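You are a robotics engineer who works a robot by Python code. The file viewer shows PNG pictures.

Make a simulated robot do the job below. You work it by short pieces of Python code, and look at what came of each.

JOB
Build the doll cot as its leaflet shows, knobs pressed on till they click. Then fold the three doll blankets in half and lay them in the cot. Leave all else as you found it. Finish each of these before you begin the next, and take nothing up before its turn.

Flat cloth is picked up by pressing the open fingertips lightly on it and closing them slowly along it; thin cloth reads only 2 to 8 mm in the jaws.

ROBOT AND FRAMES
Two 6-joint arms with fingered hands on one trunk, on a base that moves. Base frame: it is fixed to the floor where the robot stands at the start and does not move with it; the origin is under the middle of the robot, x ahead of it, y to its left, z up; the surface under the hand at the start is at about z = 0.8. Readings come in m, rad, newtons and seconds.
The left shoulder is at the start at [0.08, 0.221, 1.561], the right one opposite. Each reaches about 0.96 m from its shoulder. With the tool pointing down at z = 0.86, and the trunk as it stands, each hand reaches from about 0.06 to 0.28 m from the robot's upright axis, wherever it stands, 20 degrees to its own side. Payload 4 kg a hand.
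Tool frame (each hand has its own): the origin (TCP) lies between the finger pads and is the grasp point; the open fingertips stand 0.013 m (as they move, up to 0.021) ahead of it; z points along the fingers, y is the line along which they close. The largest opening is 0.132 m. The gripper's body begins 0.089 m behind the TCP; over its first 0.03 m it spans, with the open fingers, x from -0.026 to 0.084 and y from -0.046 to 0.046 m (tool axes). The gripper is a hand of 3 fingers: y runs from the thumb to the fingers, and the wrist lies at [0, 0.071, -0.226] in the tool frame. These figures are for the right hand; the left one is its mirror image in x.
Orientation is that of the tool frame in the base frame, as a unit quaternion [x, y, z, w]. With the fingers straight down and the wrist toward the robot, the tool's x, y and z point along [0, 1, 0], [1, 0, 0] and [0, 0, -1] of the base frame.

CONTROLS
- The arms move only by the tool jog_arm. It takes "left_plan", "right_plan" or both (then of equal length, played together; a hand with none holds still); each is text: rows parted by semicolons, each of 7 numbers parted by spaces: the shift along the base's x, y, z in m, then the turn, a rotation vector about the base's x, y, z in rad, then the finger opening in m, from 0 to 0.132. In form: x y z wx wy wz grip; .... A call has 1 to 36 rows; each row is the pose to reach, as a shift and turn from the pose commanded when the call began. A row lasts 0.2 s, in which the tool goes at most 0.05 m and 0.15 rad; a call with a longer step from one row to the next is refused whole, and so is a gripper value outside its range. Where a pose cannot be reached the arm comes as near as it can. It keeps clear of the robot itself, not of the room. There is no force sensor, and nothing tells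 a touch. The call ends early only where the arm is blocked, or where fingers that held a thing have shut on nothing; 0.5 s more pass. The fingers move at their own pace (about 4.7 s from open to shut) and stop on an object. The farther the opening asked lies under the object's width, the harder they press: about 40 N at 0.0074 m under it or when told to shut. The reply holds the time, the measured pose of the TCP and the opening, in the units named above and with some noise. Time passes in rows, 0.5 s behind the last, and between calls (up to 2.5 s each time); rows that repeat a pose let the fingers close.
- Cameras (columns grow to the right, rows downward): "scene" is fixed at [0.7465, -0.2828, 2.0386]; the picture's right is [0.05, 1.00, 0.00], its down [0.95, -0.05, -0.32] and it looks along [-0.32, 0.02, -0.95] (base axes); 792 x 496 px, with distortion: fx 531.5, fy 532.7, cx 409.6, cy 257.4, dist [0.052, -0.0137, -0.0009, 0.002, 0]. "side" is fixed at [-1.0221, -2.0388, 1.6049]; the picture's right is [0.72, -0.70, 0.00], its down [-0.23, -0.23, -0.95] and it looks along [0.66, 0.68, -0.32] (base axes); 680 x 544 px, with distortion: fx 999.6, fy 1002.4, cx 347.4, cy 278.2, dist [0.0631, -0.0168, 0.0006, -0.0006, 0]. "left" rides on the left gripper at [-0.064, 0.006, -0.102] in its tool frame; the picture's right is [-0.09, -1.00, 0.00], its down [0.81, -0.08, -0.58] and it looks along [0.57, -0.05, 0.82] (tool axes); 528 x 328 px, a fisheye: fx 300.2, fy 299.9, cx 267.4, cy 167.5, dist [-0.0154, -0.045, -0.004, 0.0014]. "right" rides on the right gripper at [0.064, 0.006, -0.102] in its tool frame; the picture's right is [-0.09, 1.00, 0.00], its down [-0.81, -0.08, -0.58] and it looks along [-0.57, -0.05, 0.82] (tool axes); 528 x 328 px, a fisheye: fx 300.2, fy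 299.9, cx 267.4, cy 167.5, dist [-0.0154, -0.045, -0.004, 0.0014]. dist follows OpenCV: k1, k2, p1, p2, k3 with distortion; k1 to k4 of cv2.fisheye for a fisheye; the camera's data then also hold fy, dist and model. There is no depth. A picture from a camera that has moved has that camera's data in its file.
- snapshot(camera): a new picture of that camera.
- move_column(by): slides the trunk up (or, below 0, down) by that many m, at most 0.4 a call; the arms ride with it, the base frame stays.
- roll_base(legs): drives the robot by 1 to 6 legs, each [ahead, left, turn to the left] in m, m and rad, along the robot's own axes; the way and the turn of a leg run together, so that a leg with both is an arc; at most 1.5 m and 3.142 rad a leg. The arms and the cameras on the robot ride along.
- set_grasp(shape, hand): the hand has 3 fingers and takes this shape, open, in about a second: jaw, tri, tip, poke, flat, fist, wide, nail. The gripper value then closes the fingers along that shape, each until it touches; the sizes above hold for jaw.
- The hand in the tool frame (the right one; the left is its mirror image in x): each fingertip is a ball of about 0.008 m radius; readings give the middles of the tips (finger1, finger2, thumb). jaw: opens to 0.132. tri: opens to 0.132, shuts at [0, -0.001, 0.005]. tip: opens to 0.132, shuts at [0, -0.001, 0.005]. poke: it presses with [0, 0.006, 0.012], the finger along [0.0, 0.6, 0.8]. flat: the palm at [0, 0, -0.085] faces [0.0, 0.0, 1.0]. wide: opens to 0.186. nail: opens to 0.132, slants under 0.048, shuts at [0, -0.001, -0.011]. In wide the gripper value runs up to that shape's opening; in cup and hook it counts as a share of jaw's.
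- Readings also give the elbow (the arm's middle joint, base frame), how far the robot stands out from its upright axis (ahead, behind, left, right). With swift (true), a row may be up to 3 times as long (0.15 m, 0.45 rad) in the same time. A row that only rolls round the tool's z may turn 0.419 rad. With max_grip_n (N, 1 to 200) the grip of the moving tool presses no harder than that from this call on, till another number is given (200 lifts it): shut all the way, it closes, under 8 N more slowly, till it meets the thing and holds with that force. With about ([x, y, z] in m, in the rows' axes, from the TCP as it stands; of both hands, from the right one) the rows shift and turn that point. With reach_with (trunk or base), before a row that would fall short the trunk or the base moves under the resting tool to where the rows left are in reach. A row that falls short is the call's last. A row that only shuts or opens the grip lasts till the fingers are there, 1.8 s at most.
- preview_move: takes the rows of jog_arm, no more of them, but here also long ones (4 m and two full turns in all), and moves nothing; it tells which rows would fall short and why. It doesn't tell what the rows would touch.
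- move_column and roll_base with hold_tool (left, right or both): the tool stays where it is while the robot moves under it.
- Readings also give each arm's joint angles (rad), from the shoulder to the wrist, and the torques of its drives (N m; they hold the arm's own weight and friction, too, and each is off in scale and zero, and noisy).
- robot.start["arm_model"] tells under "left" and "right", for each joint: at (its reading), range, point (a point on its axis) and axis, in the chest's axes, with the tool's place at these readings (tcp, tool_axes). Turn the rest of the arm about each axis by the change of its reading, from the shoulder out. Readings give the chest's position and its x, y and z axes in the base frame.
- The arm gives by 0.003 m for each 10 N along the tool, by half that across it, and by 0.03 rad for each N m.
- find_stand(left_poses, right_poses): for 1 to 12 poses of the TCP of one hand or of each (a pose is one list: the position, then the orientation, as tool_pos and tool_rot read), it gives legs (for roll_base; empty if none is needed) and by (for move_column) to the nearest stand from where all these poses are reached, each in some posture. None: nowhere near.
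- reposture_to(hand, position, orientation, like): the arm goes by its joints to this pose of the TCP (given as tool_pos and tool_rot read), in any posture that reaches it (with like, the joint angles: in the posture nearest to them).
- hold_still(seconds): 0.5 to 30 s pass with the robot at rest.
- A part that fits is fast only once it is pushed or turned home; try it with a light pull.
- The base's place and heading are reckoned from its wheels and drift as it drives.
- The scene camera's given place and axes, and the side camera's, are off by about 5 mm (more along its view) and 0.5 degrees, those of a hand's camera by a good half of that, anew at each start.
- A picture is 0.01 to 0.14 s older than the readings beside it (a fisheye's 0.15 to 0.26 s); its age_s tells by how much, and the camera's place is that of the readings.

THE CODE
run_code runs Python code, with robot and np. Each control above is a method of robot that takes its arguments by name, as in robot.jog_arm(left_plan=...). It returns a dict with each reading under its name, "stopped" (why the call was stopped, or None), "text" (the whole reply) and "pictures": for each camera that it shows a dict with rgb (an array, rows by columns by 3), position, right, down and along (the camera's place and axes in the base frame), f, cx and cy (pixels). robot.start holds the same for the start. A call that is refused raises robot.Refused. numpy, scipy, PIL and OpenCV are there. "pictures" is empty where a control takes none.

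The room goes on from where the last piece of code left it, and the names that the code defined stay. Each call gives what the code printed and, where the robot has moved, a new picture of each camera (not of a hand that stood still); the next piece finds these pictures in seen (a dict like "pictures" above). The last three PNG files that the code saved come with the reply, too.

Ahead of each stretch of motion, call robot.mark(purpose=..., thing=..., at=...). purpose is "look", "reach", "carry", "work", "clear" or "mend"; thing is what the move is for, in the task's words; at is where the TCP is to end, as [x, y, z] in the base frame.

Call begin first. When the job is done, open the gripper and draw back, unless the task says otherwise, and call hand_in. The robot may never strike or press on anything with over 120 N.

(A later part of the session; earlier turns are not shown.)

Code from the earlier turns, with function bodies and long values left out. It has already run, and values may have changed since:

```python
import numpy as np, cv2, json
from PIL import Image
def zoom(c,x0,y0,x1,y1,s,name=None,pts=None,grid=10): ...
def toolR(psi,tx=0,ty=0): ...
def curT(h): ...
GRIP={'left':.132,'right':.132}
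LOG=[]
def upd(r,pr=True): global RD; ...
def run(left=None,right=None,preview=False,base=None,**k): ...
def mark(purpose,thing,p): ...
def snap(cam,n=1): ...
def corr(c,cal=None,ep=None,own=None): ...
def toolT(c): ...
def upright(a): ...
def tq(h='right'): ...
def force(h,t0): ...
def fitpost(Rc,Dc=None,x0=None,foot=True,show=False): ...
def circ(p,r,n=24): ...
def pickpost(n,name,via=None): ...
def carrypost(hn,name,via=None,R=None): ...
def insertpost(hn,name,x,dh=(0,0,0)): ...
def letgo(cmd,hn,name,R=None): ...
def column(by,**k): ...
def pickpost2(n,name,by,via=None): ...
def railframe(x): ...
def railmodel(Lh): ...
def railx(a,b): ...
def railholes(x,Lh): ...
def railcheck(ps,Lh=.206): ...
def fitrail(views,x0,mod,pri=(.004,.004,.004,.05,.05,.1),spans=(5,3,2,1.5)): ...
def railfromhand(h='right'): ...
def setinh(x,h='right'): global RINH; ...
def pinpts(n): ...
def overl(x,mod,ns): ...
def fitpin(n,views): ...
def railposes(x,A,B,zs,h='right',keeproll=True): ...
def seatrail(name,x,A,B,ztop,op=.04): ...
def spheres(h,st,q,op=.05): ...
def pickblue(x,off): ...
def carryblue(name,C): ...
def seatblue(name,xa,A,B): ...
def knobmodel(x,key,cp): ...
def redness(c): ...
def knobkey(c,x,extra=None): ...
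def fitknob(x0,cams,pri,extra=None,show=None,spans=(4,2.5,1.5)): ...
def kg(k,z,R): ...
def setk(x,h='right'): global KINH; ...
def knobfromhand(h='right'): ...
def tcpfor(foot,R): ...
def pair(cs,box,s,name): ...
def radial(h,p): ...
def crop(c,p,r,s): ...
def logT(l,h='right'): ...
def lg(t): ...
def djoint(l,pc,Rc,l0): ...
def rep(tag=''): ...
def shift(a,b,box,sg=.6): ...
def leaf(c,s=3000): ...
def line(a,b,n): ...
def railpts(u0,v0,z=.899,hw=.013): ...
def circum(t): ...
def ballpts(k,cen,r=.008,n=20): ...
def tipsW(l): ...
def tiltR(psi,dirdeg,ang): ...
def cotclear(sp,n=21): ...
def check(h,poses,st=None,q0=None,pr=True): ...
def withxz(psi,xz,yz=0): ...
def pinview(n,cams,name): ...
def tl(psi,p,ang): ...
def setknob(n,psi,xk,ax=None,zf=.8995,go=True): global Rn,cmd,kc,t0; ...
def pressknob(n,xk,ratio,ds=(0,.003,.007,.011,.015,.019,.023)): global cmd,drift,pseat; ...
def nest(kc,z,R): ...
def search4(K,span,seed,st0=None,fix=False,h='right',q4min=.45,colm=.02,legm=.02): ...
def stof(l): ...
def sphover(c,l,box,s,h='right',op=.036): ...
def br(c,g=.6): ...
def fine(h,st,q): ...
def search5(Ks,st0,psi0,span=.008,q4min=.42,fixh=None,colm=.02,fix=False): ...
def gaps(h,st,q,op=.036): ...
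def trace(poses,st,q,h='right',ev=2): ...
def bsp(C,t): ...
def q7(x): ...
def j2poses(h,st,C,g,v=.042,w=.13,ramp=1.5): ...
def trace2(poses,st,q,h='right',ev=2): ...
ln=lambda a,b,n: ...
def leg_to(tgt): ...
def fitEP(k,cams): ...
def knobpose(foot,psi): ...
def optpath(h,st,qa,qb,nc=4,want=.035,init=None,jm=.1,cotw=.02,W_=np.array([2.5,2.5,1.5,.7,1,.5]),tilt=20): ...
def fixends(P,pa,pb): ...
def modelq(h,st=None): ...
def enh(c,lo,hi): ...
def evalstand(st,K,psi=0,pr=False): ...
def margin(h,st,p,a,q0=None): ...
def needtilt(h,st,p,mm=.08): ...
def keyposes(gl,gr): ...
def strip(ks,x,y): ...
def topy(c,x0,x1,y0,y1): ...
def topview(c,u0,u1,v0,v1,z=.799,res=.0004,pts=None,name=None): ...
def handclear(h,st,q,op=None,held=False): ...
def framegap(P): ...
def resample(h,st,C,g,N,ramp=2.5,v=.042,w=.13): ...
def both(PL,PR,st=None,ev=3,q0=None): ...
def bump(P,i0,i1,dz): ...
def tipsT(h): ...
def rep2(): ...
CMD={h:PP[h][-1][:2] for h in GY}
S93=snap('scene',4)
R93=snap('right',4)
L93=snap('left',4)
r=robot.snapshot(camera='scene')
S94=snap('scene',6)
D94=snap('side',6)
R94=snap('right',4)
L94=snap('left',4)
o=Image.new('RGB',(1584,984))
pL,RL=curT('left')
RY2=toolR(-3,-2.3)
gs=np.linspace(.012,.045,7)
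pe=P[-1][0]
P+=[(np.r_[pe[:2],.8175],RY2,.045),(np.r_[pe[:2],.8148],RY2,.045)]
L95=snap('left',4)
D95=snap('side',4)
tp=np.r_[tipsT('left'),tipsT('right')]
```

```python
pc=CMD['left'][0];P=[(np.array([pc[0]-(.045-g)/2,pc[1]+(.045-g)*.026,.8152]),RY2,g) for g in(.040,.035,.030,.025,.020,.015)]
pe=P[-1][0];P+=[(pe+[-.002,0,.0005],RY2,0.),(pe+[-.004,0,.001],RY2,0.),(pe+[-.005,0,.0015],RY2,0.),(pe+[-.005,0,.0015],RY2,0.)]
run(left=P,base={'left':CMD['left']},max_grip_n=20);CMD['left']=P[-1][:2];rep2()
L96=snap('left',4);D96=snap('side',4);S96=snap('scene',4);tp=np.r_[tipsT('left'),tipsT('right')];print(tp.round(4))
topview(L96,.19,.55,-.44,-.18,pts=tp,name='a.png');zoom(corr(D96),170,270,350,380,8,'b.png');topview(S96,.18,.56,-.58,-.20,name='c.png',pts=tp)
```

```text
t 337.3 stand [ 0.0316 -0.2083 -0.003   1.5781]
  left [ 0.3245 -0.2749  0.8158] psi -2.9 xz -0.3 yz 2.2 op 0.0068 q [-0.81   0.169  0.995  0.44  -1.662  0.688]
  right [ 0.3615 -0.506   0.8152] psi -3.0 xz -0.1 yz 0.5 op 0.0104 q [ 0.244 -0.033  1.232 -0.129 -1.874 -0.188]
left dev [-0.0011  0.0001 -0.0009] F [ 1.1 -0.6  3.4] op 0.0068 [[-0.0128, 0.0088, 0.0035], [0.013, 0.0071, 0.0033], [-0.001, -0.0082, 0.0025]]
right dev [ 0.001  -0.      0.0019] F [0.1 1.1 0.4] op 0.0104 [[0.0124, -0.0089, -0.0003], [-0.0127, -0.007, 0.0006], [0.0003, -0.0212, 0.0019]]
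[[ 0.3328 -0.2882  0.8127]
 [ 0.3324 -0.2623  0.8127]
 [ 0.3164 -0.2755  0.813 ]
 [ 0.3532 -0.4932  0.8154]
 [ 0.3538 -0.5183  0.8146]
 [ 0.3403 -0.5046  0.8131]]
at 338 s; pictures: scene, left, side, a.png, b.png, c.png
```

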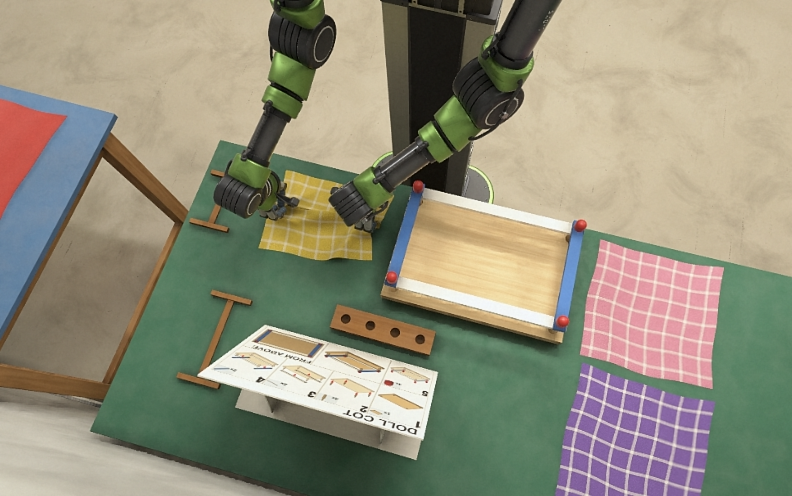

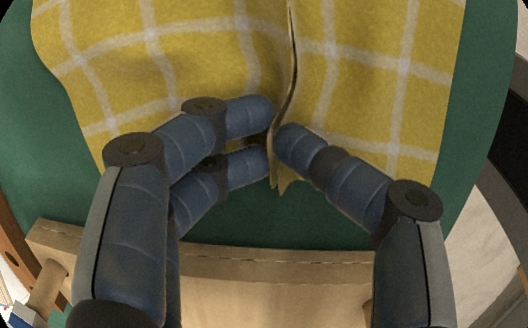

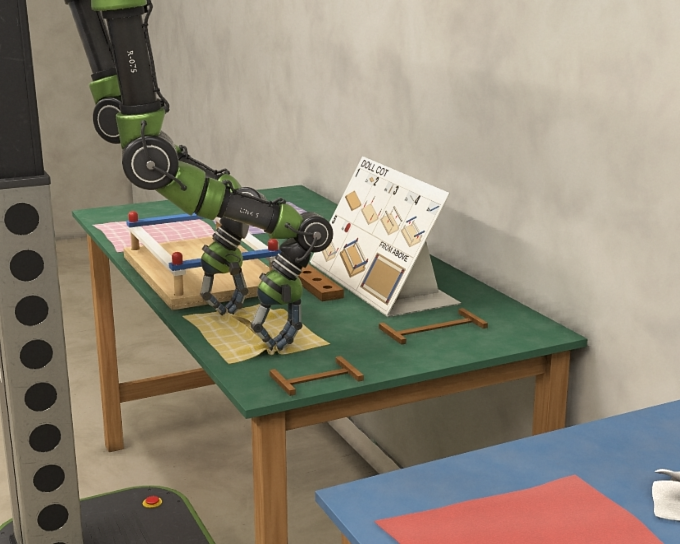

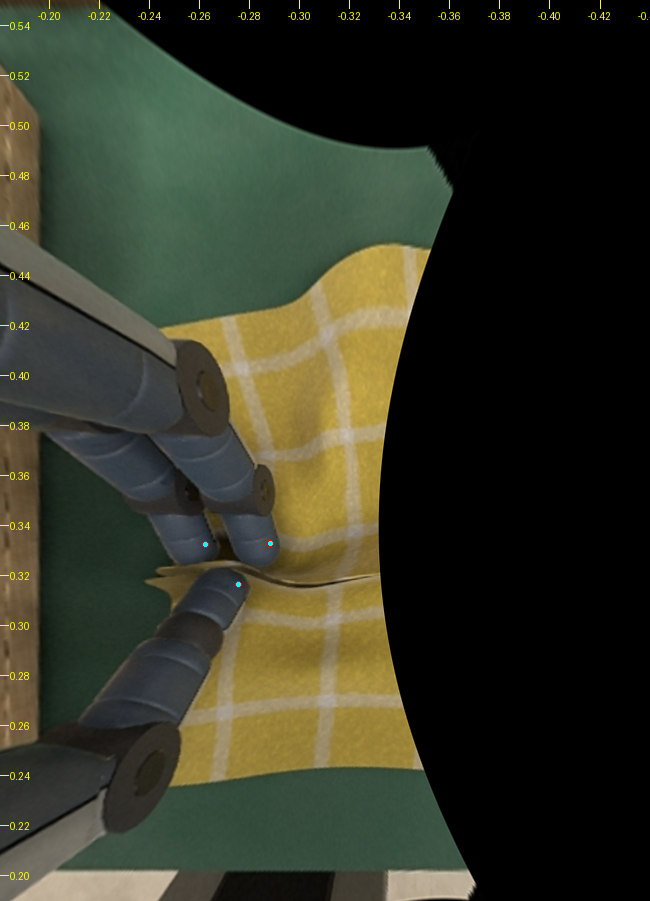

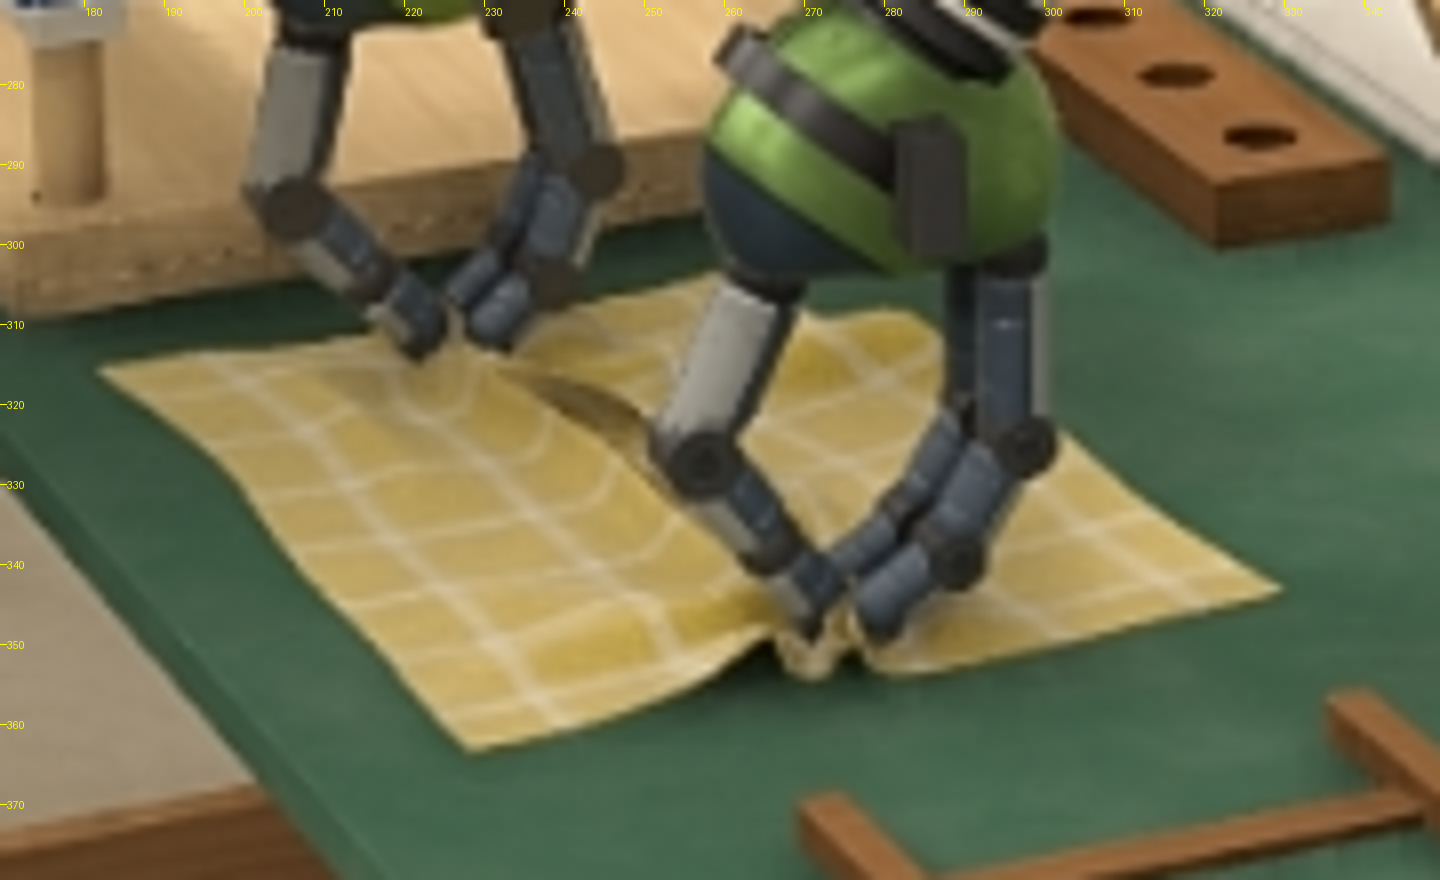

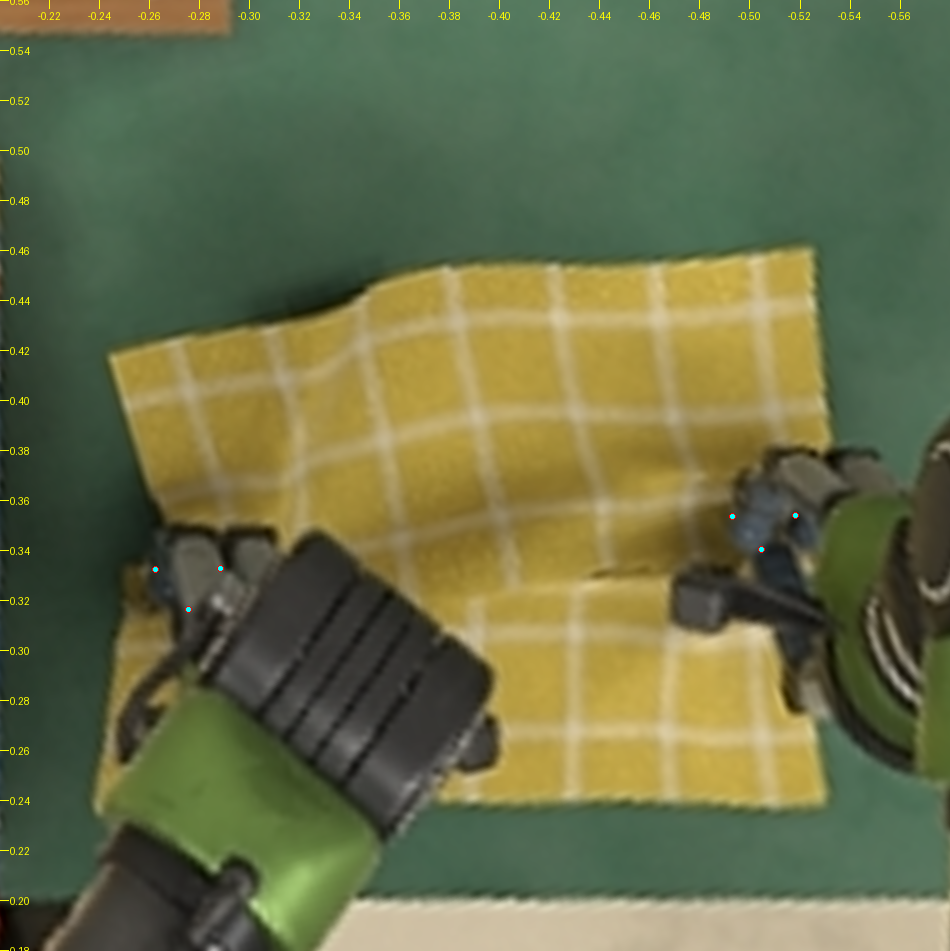

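```python
RY0=toolR(-3,-.3);zc=lambda g:np.interp(g,[0,.04,.08,.13],[.8146,.8143,.8130,.8120])
mark('mend','yellow doll blanket',[.385,-.506,.813])
N=19;PP={}
for h,u0,v0,g1 in(('left',.3245,-.2749,.110),('right',.348,-.5055,.074)):
    gs=np.linspace(.012,g1,N);PP[h]=[(np.array([u0+g/2,v0-.05*g/2,zc(g)+(.0015 if i==0 else 0)]),RY0,g) for i,g in enumerate(gs)];PP[h]=[PP[h][0]]+PP[h]
PP['right'][0]=(np.array([.358,-.506,.8165]),RY0,.012)
_=both(PP['left'],PP['right'],ev=0)
run(**PP);CMD={h:PP[h][-1][:2] for h in PP};rep2()
D97=snap('side',4);S97=snap('scene',4);tp=np.r_[tipsT('left'),tipsT('right')];print(tp.round(4))
zoom(corr(D97),170,270,370,380,7,'b.png');topview(S97,.18,.56,-.58,-.20,name='c.png',pts=tp)
```

```text
{'aa': 0.061, 'frame': 0.059, 'leaf': 0.185, 'm': 0.13, 'e': 0.0}
t 342.9 stand [ 0.0303 -0.208  -0.0029  1.5782]
  left [ 0.3789 -0.2775  0.8145] psi -2.9 xz 0.3 yz 0.6 op 0.1105 q [-0.717  0.356  0.709  0.401 -1.632  0.578]
  right [ 0.3853 -0.5076  0.8146] psi -3.0 xz 0.1 yz 0.8 op 0.0754 q [ 0.232  0.033  1.155 -0.12  -1.862 -0.178]
left dev [-0.0006  0.0001  0.0021] F [-3.5 -1.5  5.9] op 0.1105 [[-0.0125, 0.0569, 0.0058], [0.0116, 0.0596, 0.0063], [0.0, -0.0644, 0.0036]]
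right dev [ 0.0003 -0.0002  0.0014] F [-2.1  0.6  4.9] op 0.0754 [[0.0121, 0.0438, 0.0048], [-0.0126, 0.0473, 0.005], [-0.0002, -0.0466, 0.0041]]
[[ 0.4352 -0.2928  0.8092]
 [ 0.4391 -0.2689  0.8089]
 [ 0.3147 -0.2743  0.8102]
 [ 0.4298 -0.4978  0.8104]
 [ 0.432  -0.5226  0.8102]
 [ 0.3389 -0.5053  0.8099]]
at 343 s; pictures: scene, right, left, side, b.png, c.png
```

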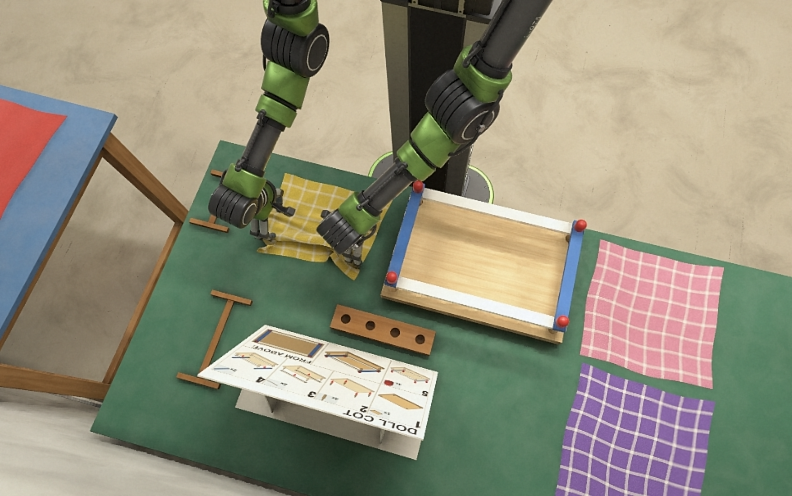

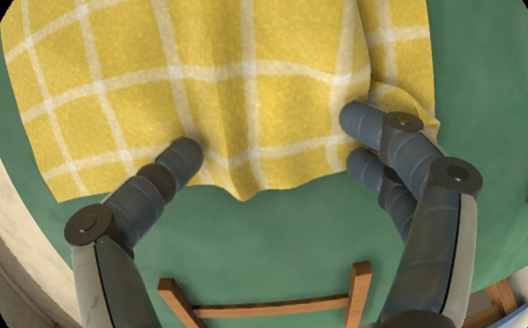

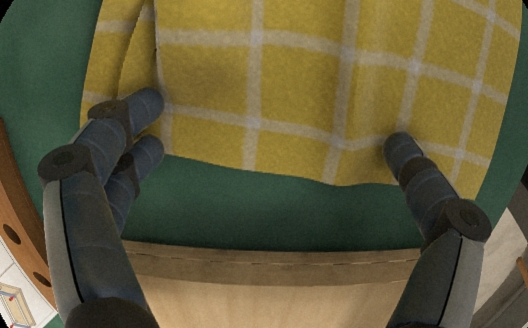

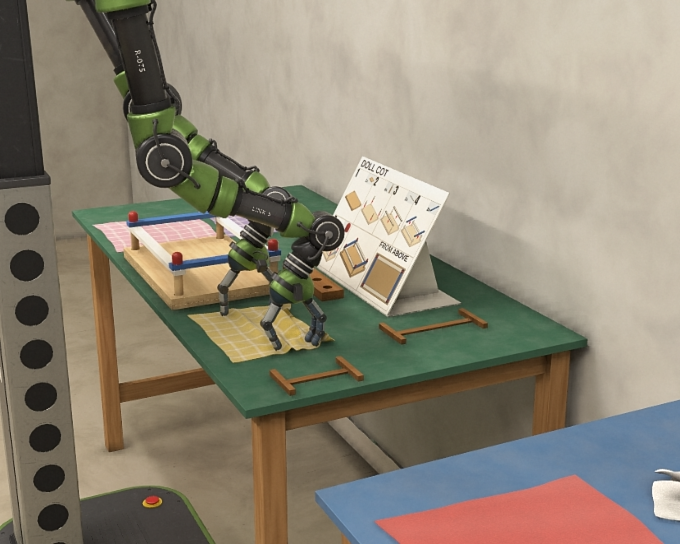

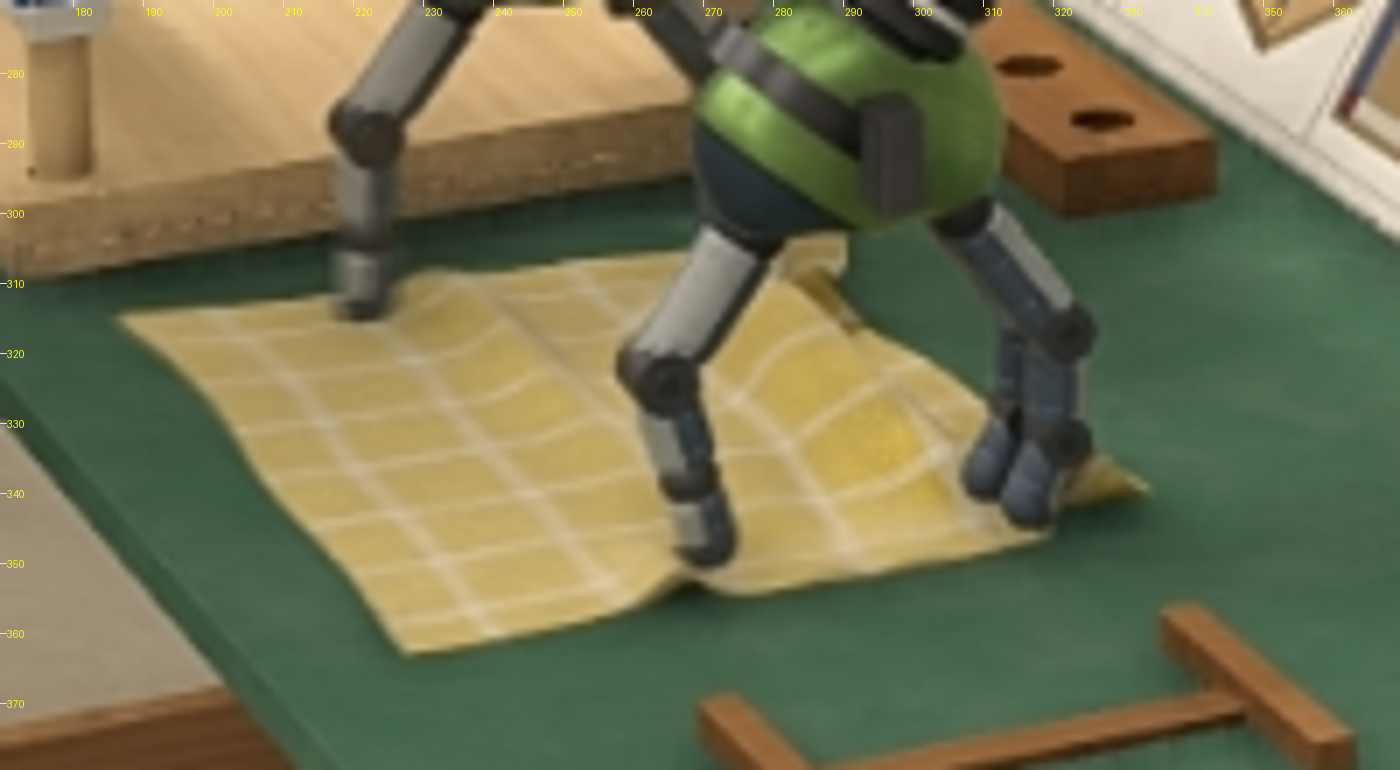

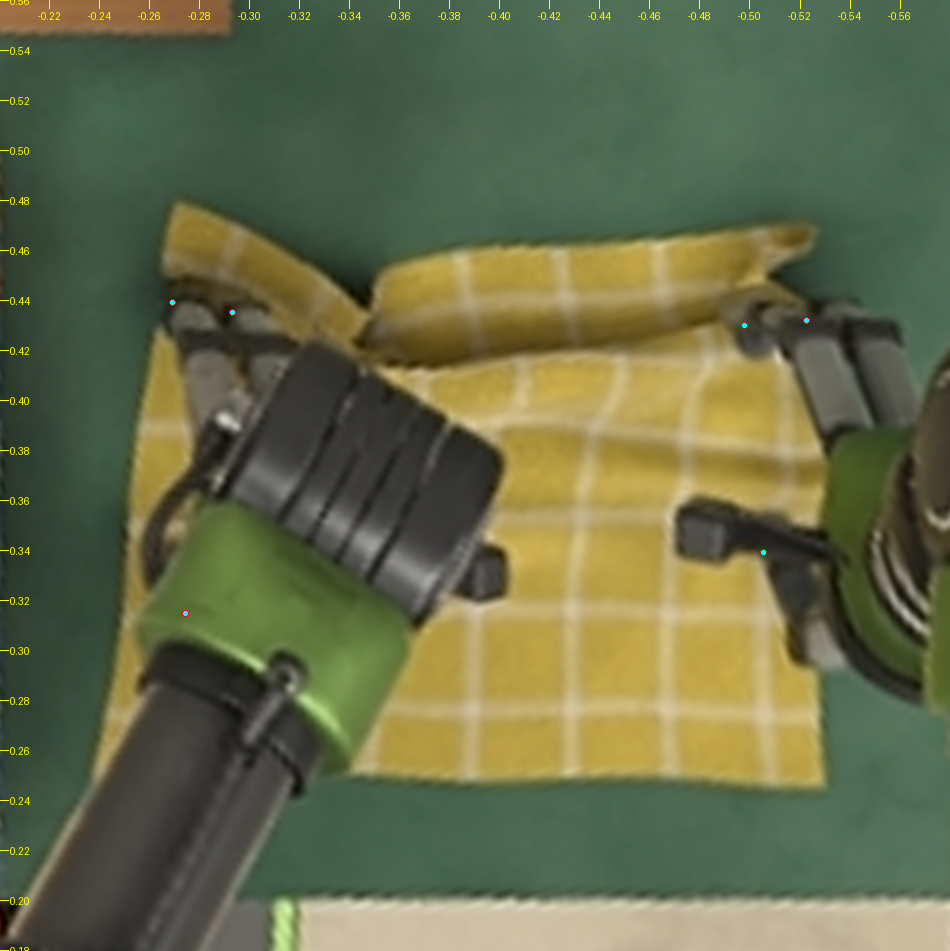

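```python
R97=snap('right',4);L97=snap('left',4)
o=Image.new('RGB',(1500,1067))
o.paste(topview(L97,.21,.53,-.425,-.20,pts=tp,res=.0003),(0,0));o.paste(topview(R97,.21,.53,-.585,-.36,pts=tp,res=.0003),(750,0));o.save('a.png')
o=Image.new('RGB',(1320,1230));o.paste(zoom(L97,0,0,528,246,2.5,grid=0),(0,0));o.paste(zoom(R97,0,0,528,246,2.5,grid=0),(0,615));o.save('c.png')
```

```text
at 344 s; pictures: a.png, c.png
```

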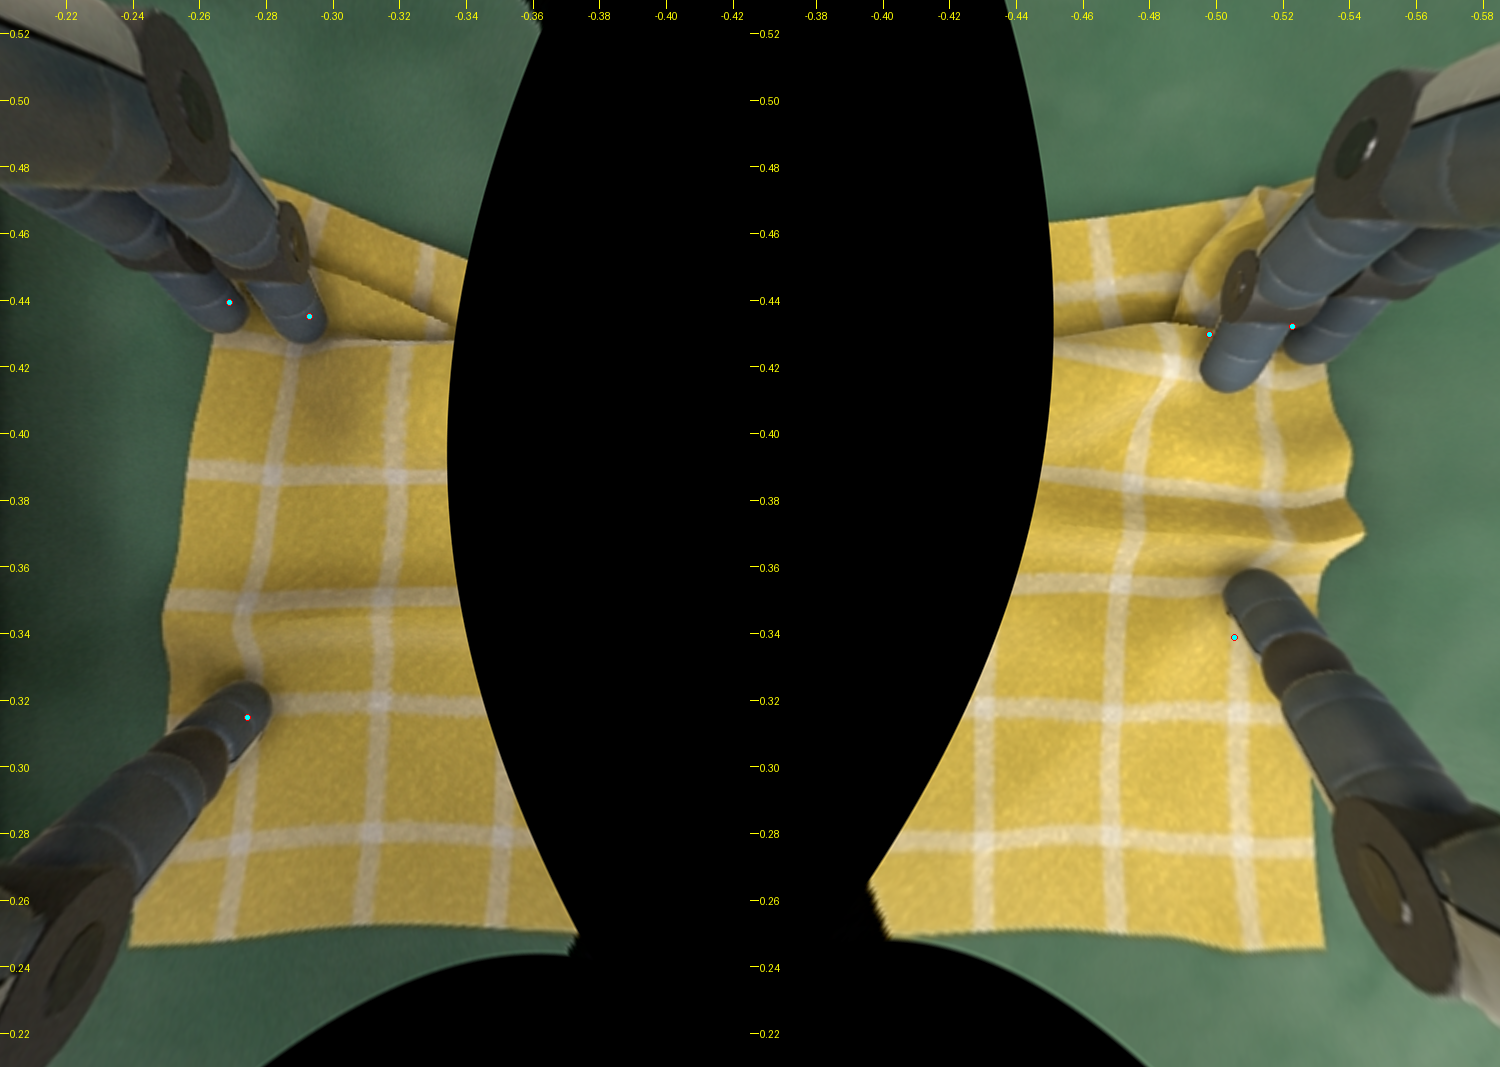

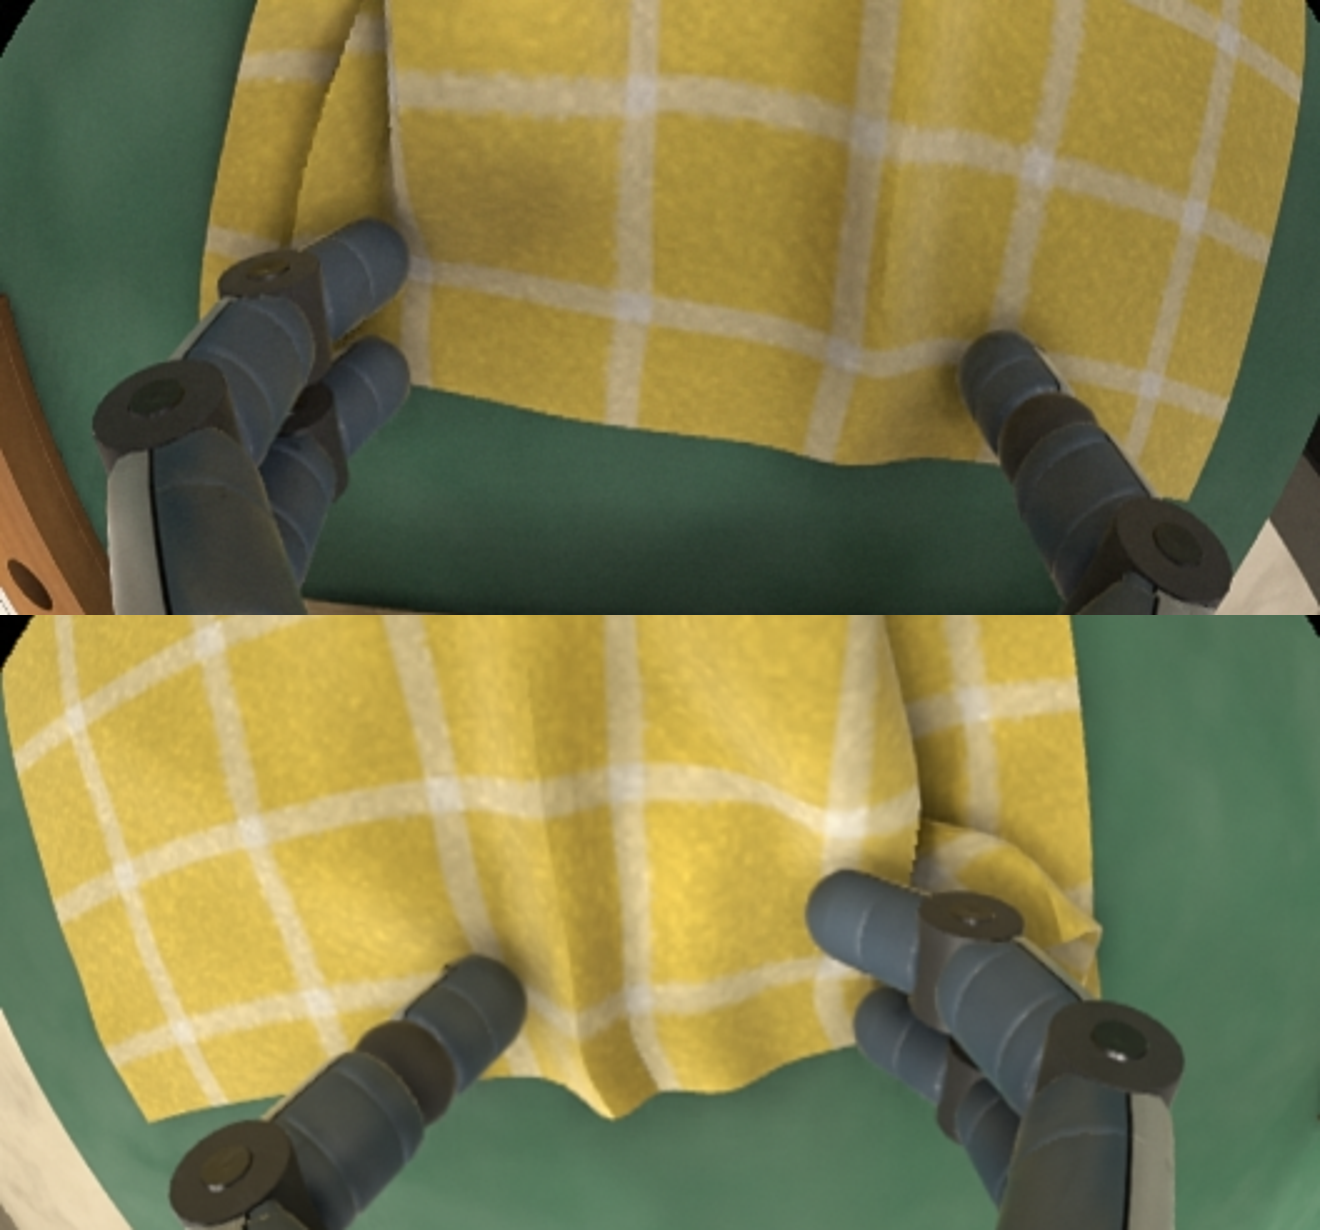

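```python
RY1=toolR(-1.5,-1.2);G2={'left':(np.array([.387,-.288]),.038),'right':(np.array([.386,-.503]),.028)}
mark('reach','yellow doll blanket',np.r_[G2['right'][0],.815])
PP={}
for h in G2:
    p0=CMD[h][0];g0=GRIP[h];xy,g=G2[h]
    PP[h]=[(np.r_[p0[:2],.822],RY0,g0),(np.r_[p0[:2],.834],RY0,g),(np.r_[(p0[:2]+xy)/2,.838],RY1,g),(np.r_[xy,.838],RY1,g),(np.r_[xy,.838],RY1,g-1e-4),(np.r_[xy,.832],RY1,g-1e-4),(np.r_[xy,.823],RY1,g-1e-4),(np.r_[xy,.818],RY1,g-1e-4)]
PP={h:P[:4]+[(P[3][0],RY1,P[3][2])] for h,P in PP.items()}
_=both(PP['left'],PP['right'],ev=0)
run(**PP,base=CMD);CMD={h:PP[h][-1][:2] for h in PP};T0={h:tq(h) for h in PP};rep2()
```

```text
{'aa': 0.045, 'frame': 0.064, 'leaf': 0.185, 'm': 0.077, 'e': 0.0}
t 346.4 stand [ 0.0322 -0.2085 -0.003   1.5781]
  left [ 0.3875 -0.288   0.8377] psi -1.8 xz 0.1 yz 1.1 op 0.0385 q [-0.723  0.332  0.831  0.415 -1.705  0.634]
  right [ 0.3857 -0.503   0.8378] psi -1.5 xz 0.2 yz 1.0 op 0.0283 q [ 0.216 -0.009  1.279 -0.127 -1.939 -0.199]
left dev [ 0.0005  0.     -0.0003] F [0. 0. 0.] op 0.0385 [[-0.0115, 0.027, 0.0056], [0.012, 0.0269, 0.0052], [0.0002, -0.0272, 0.0038]]
right dev [-0.0003 -0.     -0.0002] F [0. 0. 0.] op 0.0283 [[0.012, 0.0221, 0.0052], [-0.0122, 0.0218, 0.0047], [-0.0006, -0.0229, 0.0042]]
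at 346 s; pictures: scene, right, left, side
```

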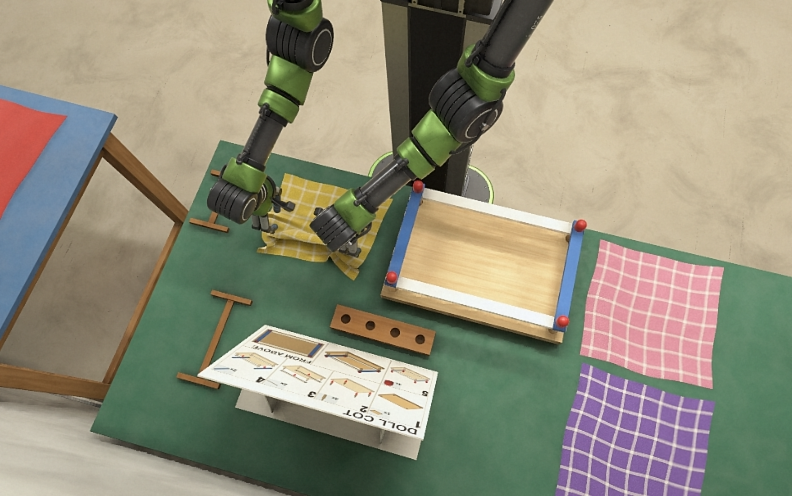

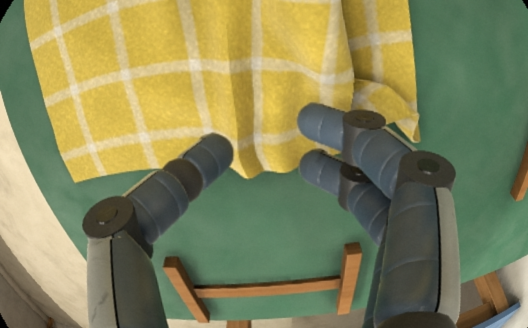

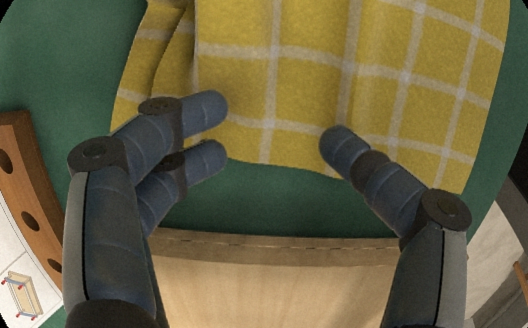

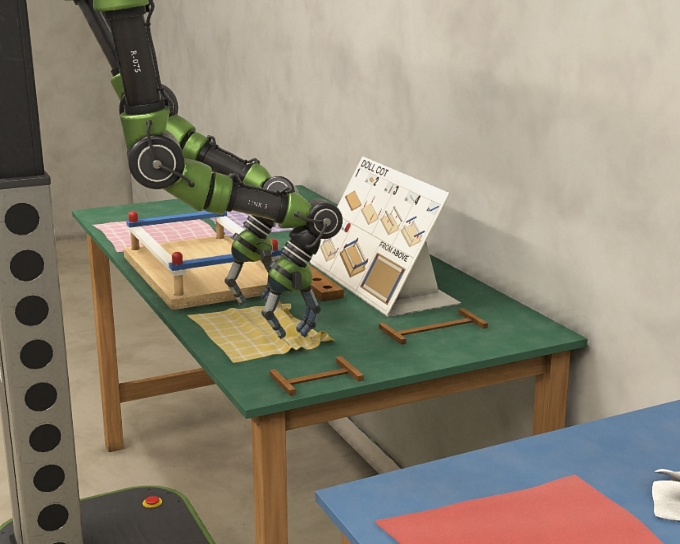

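```python
R98=snap('right',4);L98=snap('left',4);S98=snap('scene',4);D98=snap('side',4);tp=np.r_[tipsT('left'),tipsT('right')];print(tp.round(4))
o=Image.new('RGB',(1500,1067))
o.paste(topview(L98,.21,.53,-.425,-.20,pts=tp,res=.0003,z=.801),(0,0));o.paste(topview(R98,.21,.53,-.585,-.36,pts=tp,res=.0003,z=.802),(750,0));o.save('a.png')
zoom(corr(D98),200,290,350,370,9,'b.png')
```

```text
[[ 0.4142 -0.3003  0.8326]
 [ 0.4149 -0.2768  0.833 ]
 [ 0.3604 -0.2869  0.8334]
 [ 0.4082 -0.4916  0.833 ]
 [ 0.4073 -0.5158  0.8334]
 [ 0.3629 -0.503   0.8332]]
at 346 s; pictures: a.png, b.png
```

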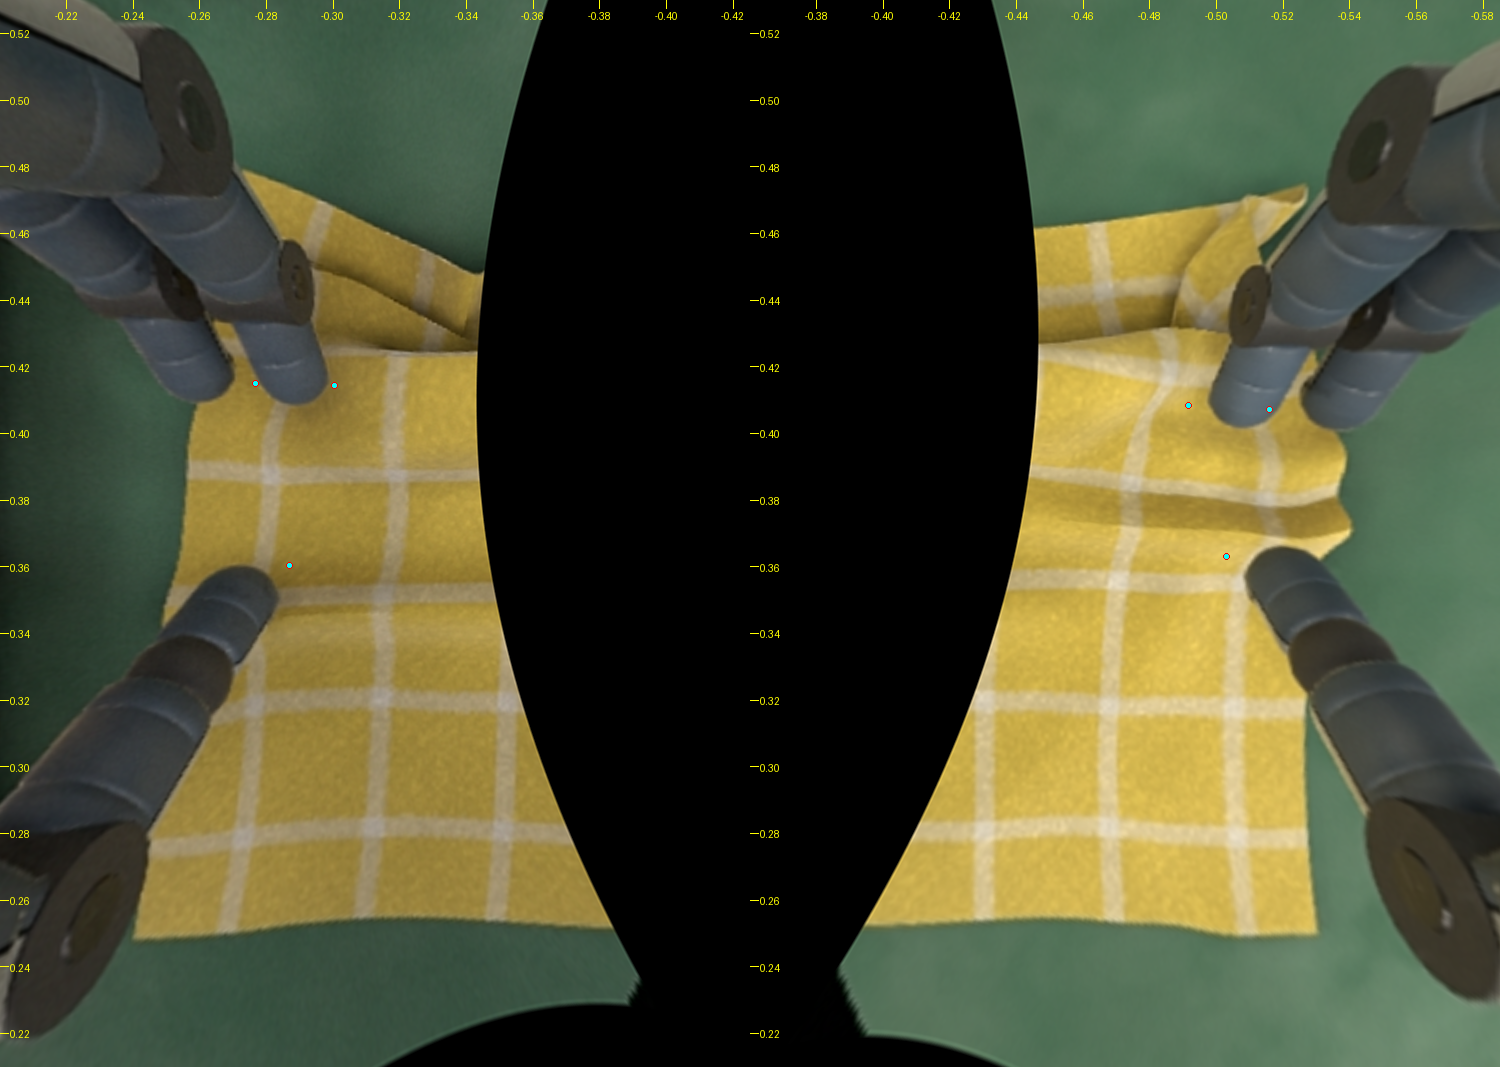

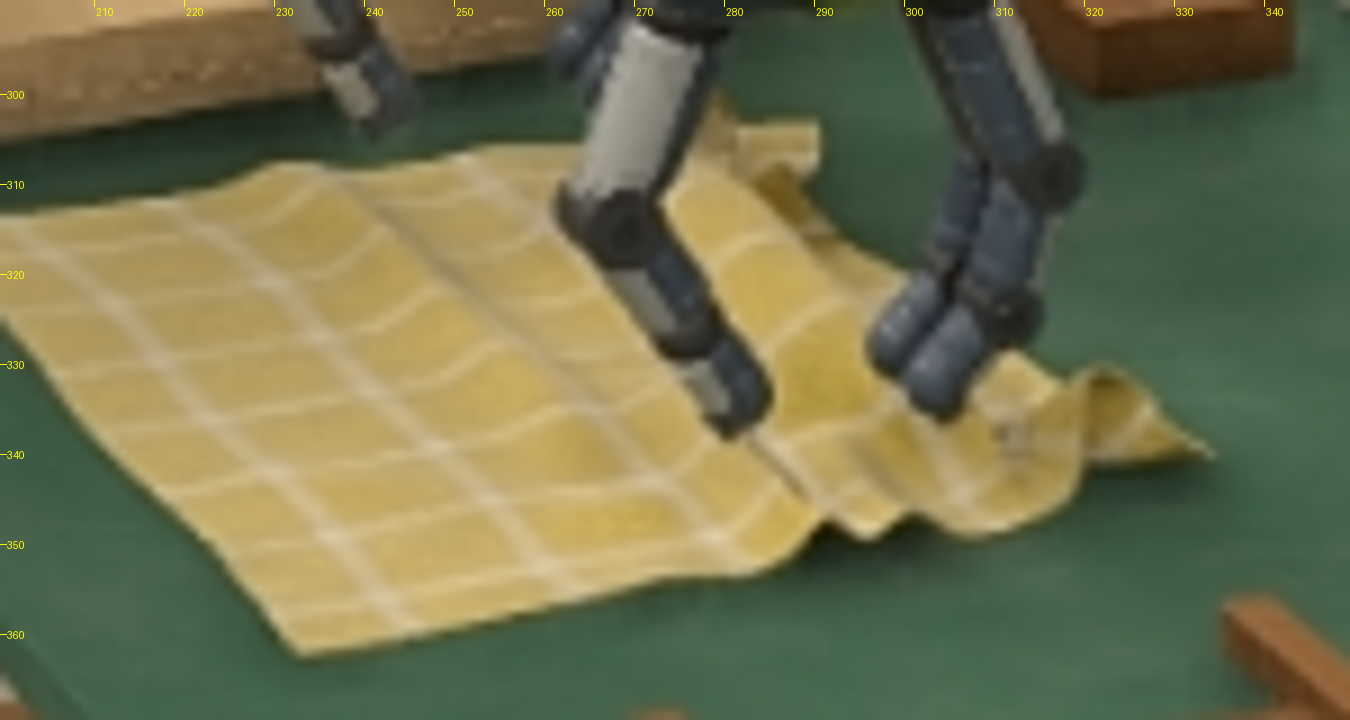

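```python
def pinchrows(xy,g0,R,zc=.8147,n=6,pre=(.828,.820,.8165)):
    y=np.r_[R[:2,1],0];y/=np.linalg.norm(y)
    P=[(np.r_[xy,z],R,g0) for z in pre]+[(np.r_[xy,zc],R,g0)]*2
    for g in np.linspace(g0,.013,n+1)[1:]: P.append((np.r_[xy,zc]-y*(g0-g)/2,R,g))
    pe=P[-1][0];return P+[(pe-y*d+[0,0,dz],R,0.) for d,dz in((.002,.0003),(.004,.0008),(.005,.0012),(.005,.0012))]
PP={'left':pinchrows(np.array([.386,-.287]),.038,RY1),'right':pinchrows(np.array([.383,-.503]),.033,RY1)}
mark('work','yellow doll blanket',PP['right'][-1][0])
run(**PP,max_grip_n=20);CMD={h:PP[h][-1][:2] for h in PP};rep2()
D99=snap('side',4);S99=snap('scene',4);R99=snap('right',4);L99=snap('left',4);tp=np.r_[tipsT('left'),tipsT('right')]
zoom(corr(D99),200,290,350,370,9,'b.png')
o=Image.new('RGB',(1320,1230));o.paste(zoom(L99,0,0,528,246,2.5,grid=0),(0,0));o.paste(zoom(R99,0,0,528,246,2.5,grid=0),(0,615));o.save('c.png')
```

```text
t 350.1 stand [ 0.032  -0.2085 -0.003   1.5781]
  left [ 0.3688 -0.2863  0.8164] psi -1.4 xz 0.1 yz 1.1 op 0.0 q [-0.747  0.325  0.77   0.429 -1.63   0.634]
  right [ 0.3682 -0.5031  0.8156] psi -1.5 xz -0.1 yz 1.5 op 0.0081 q [ 0.227 -0.033  1.237 -0.133 -1.861 -0.197]
left dev [0.0003 0.0002 0.0005] F [1.7 0.7 4.3] op 0.0 [[-0.0118, 0.0066, 0.0059], [0.0122, 0.006, 0.0056], [-0.0002, -0.006, 0.0047]]
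right dev [ 0.0002 -0.0005 -0.0003] F [0.6 0.2 1.6] op 0.0081 [[0.0117, 0.0069, 0.0025], [-0.012, 0.0068, 0.0028], [0.0007, -0.0067, 0.0016]]
at 350 s; pictures: scene, right, left, side, b.png, c.png
```

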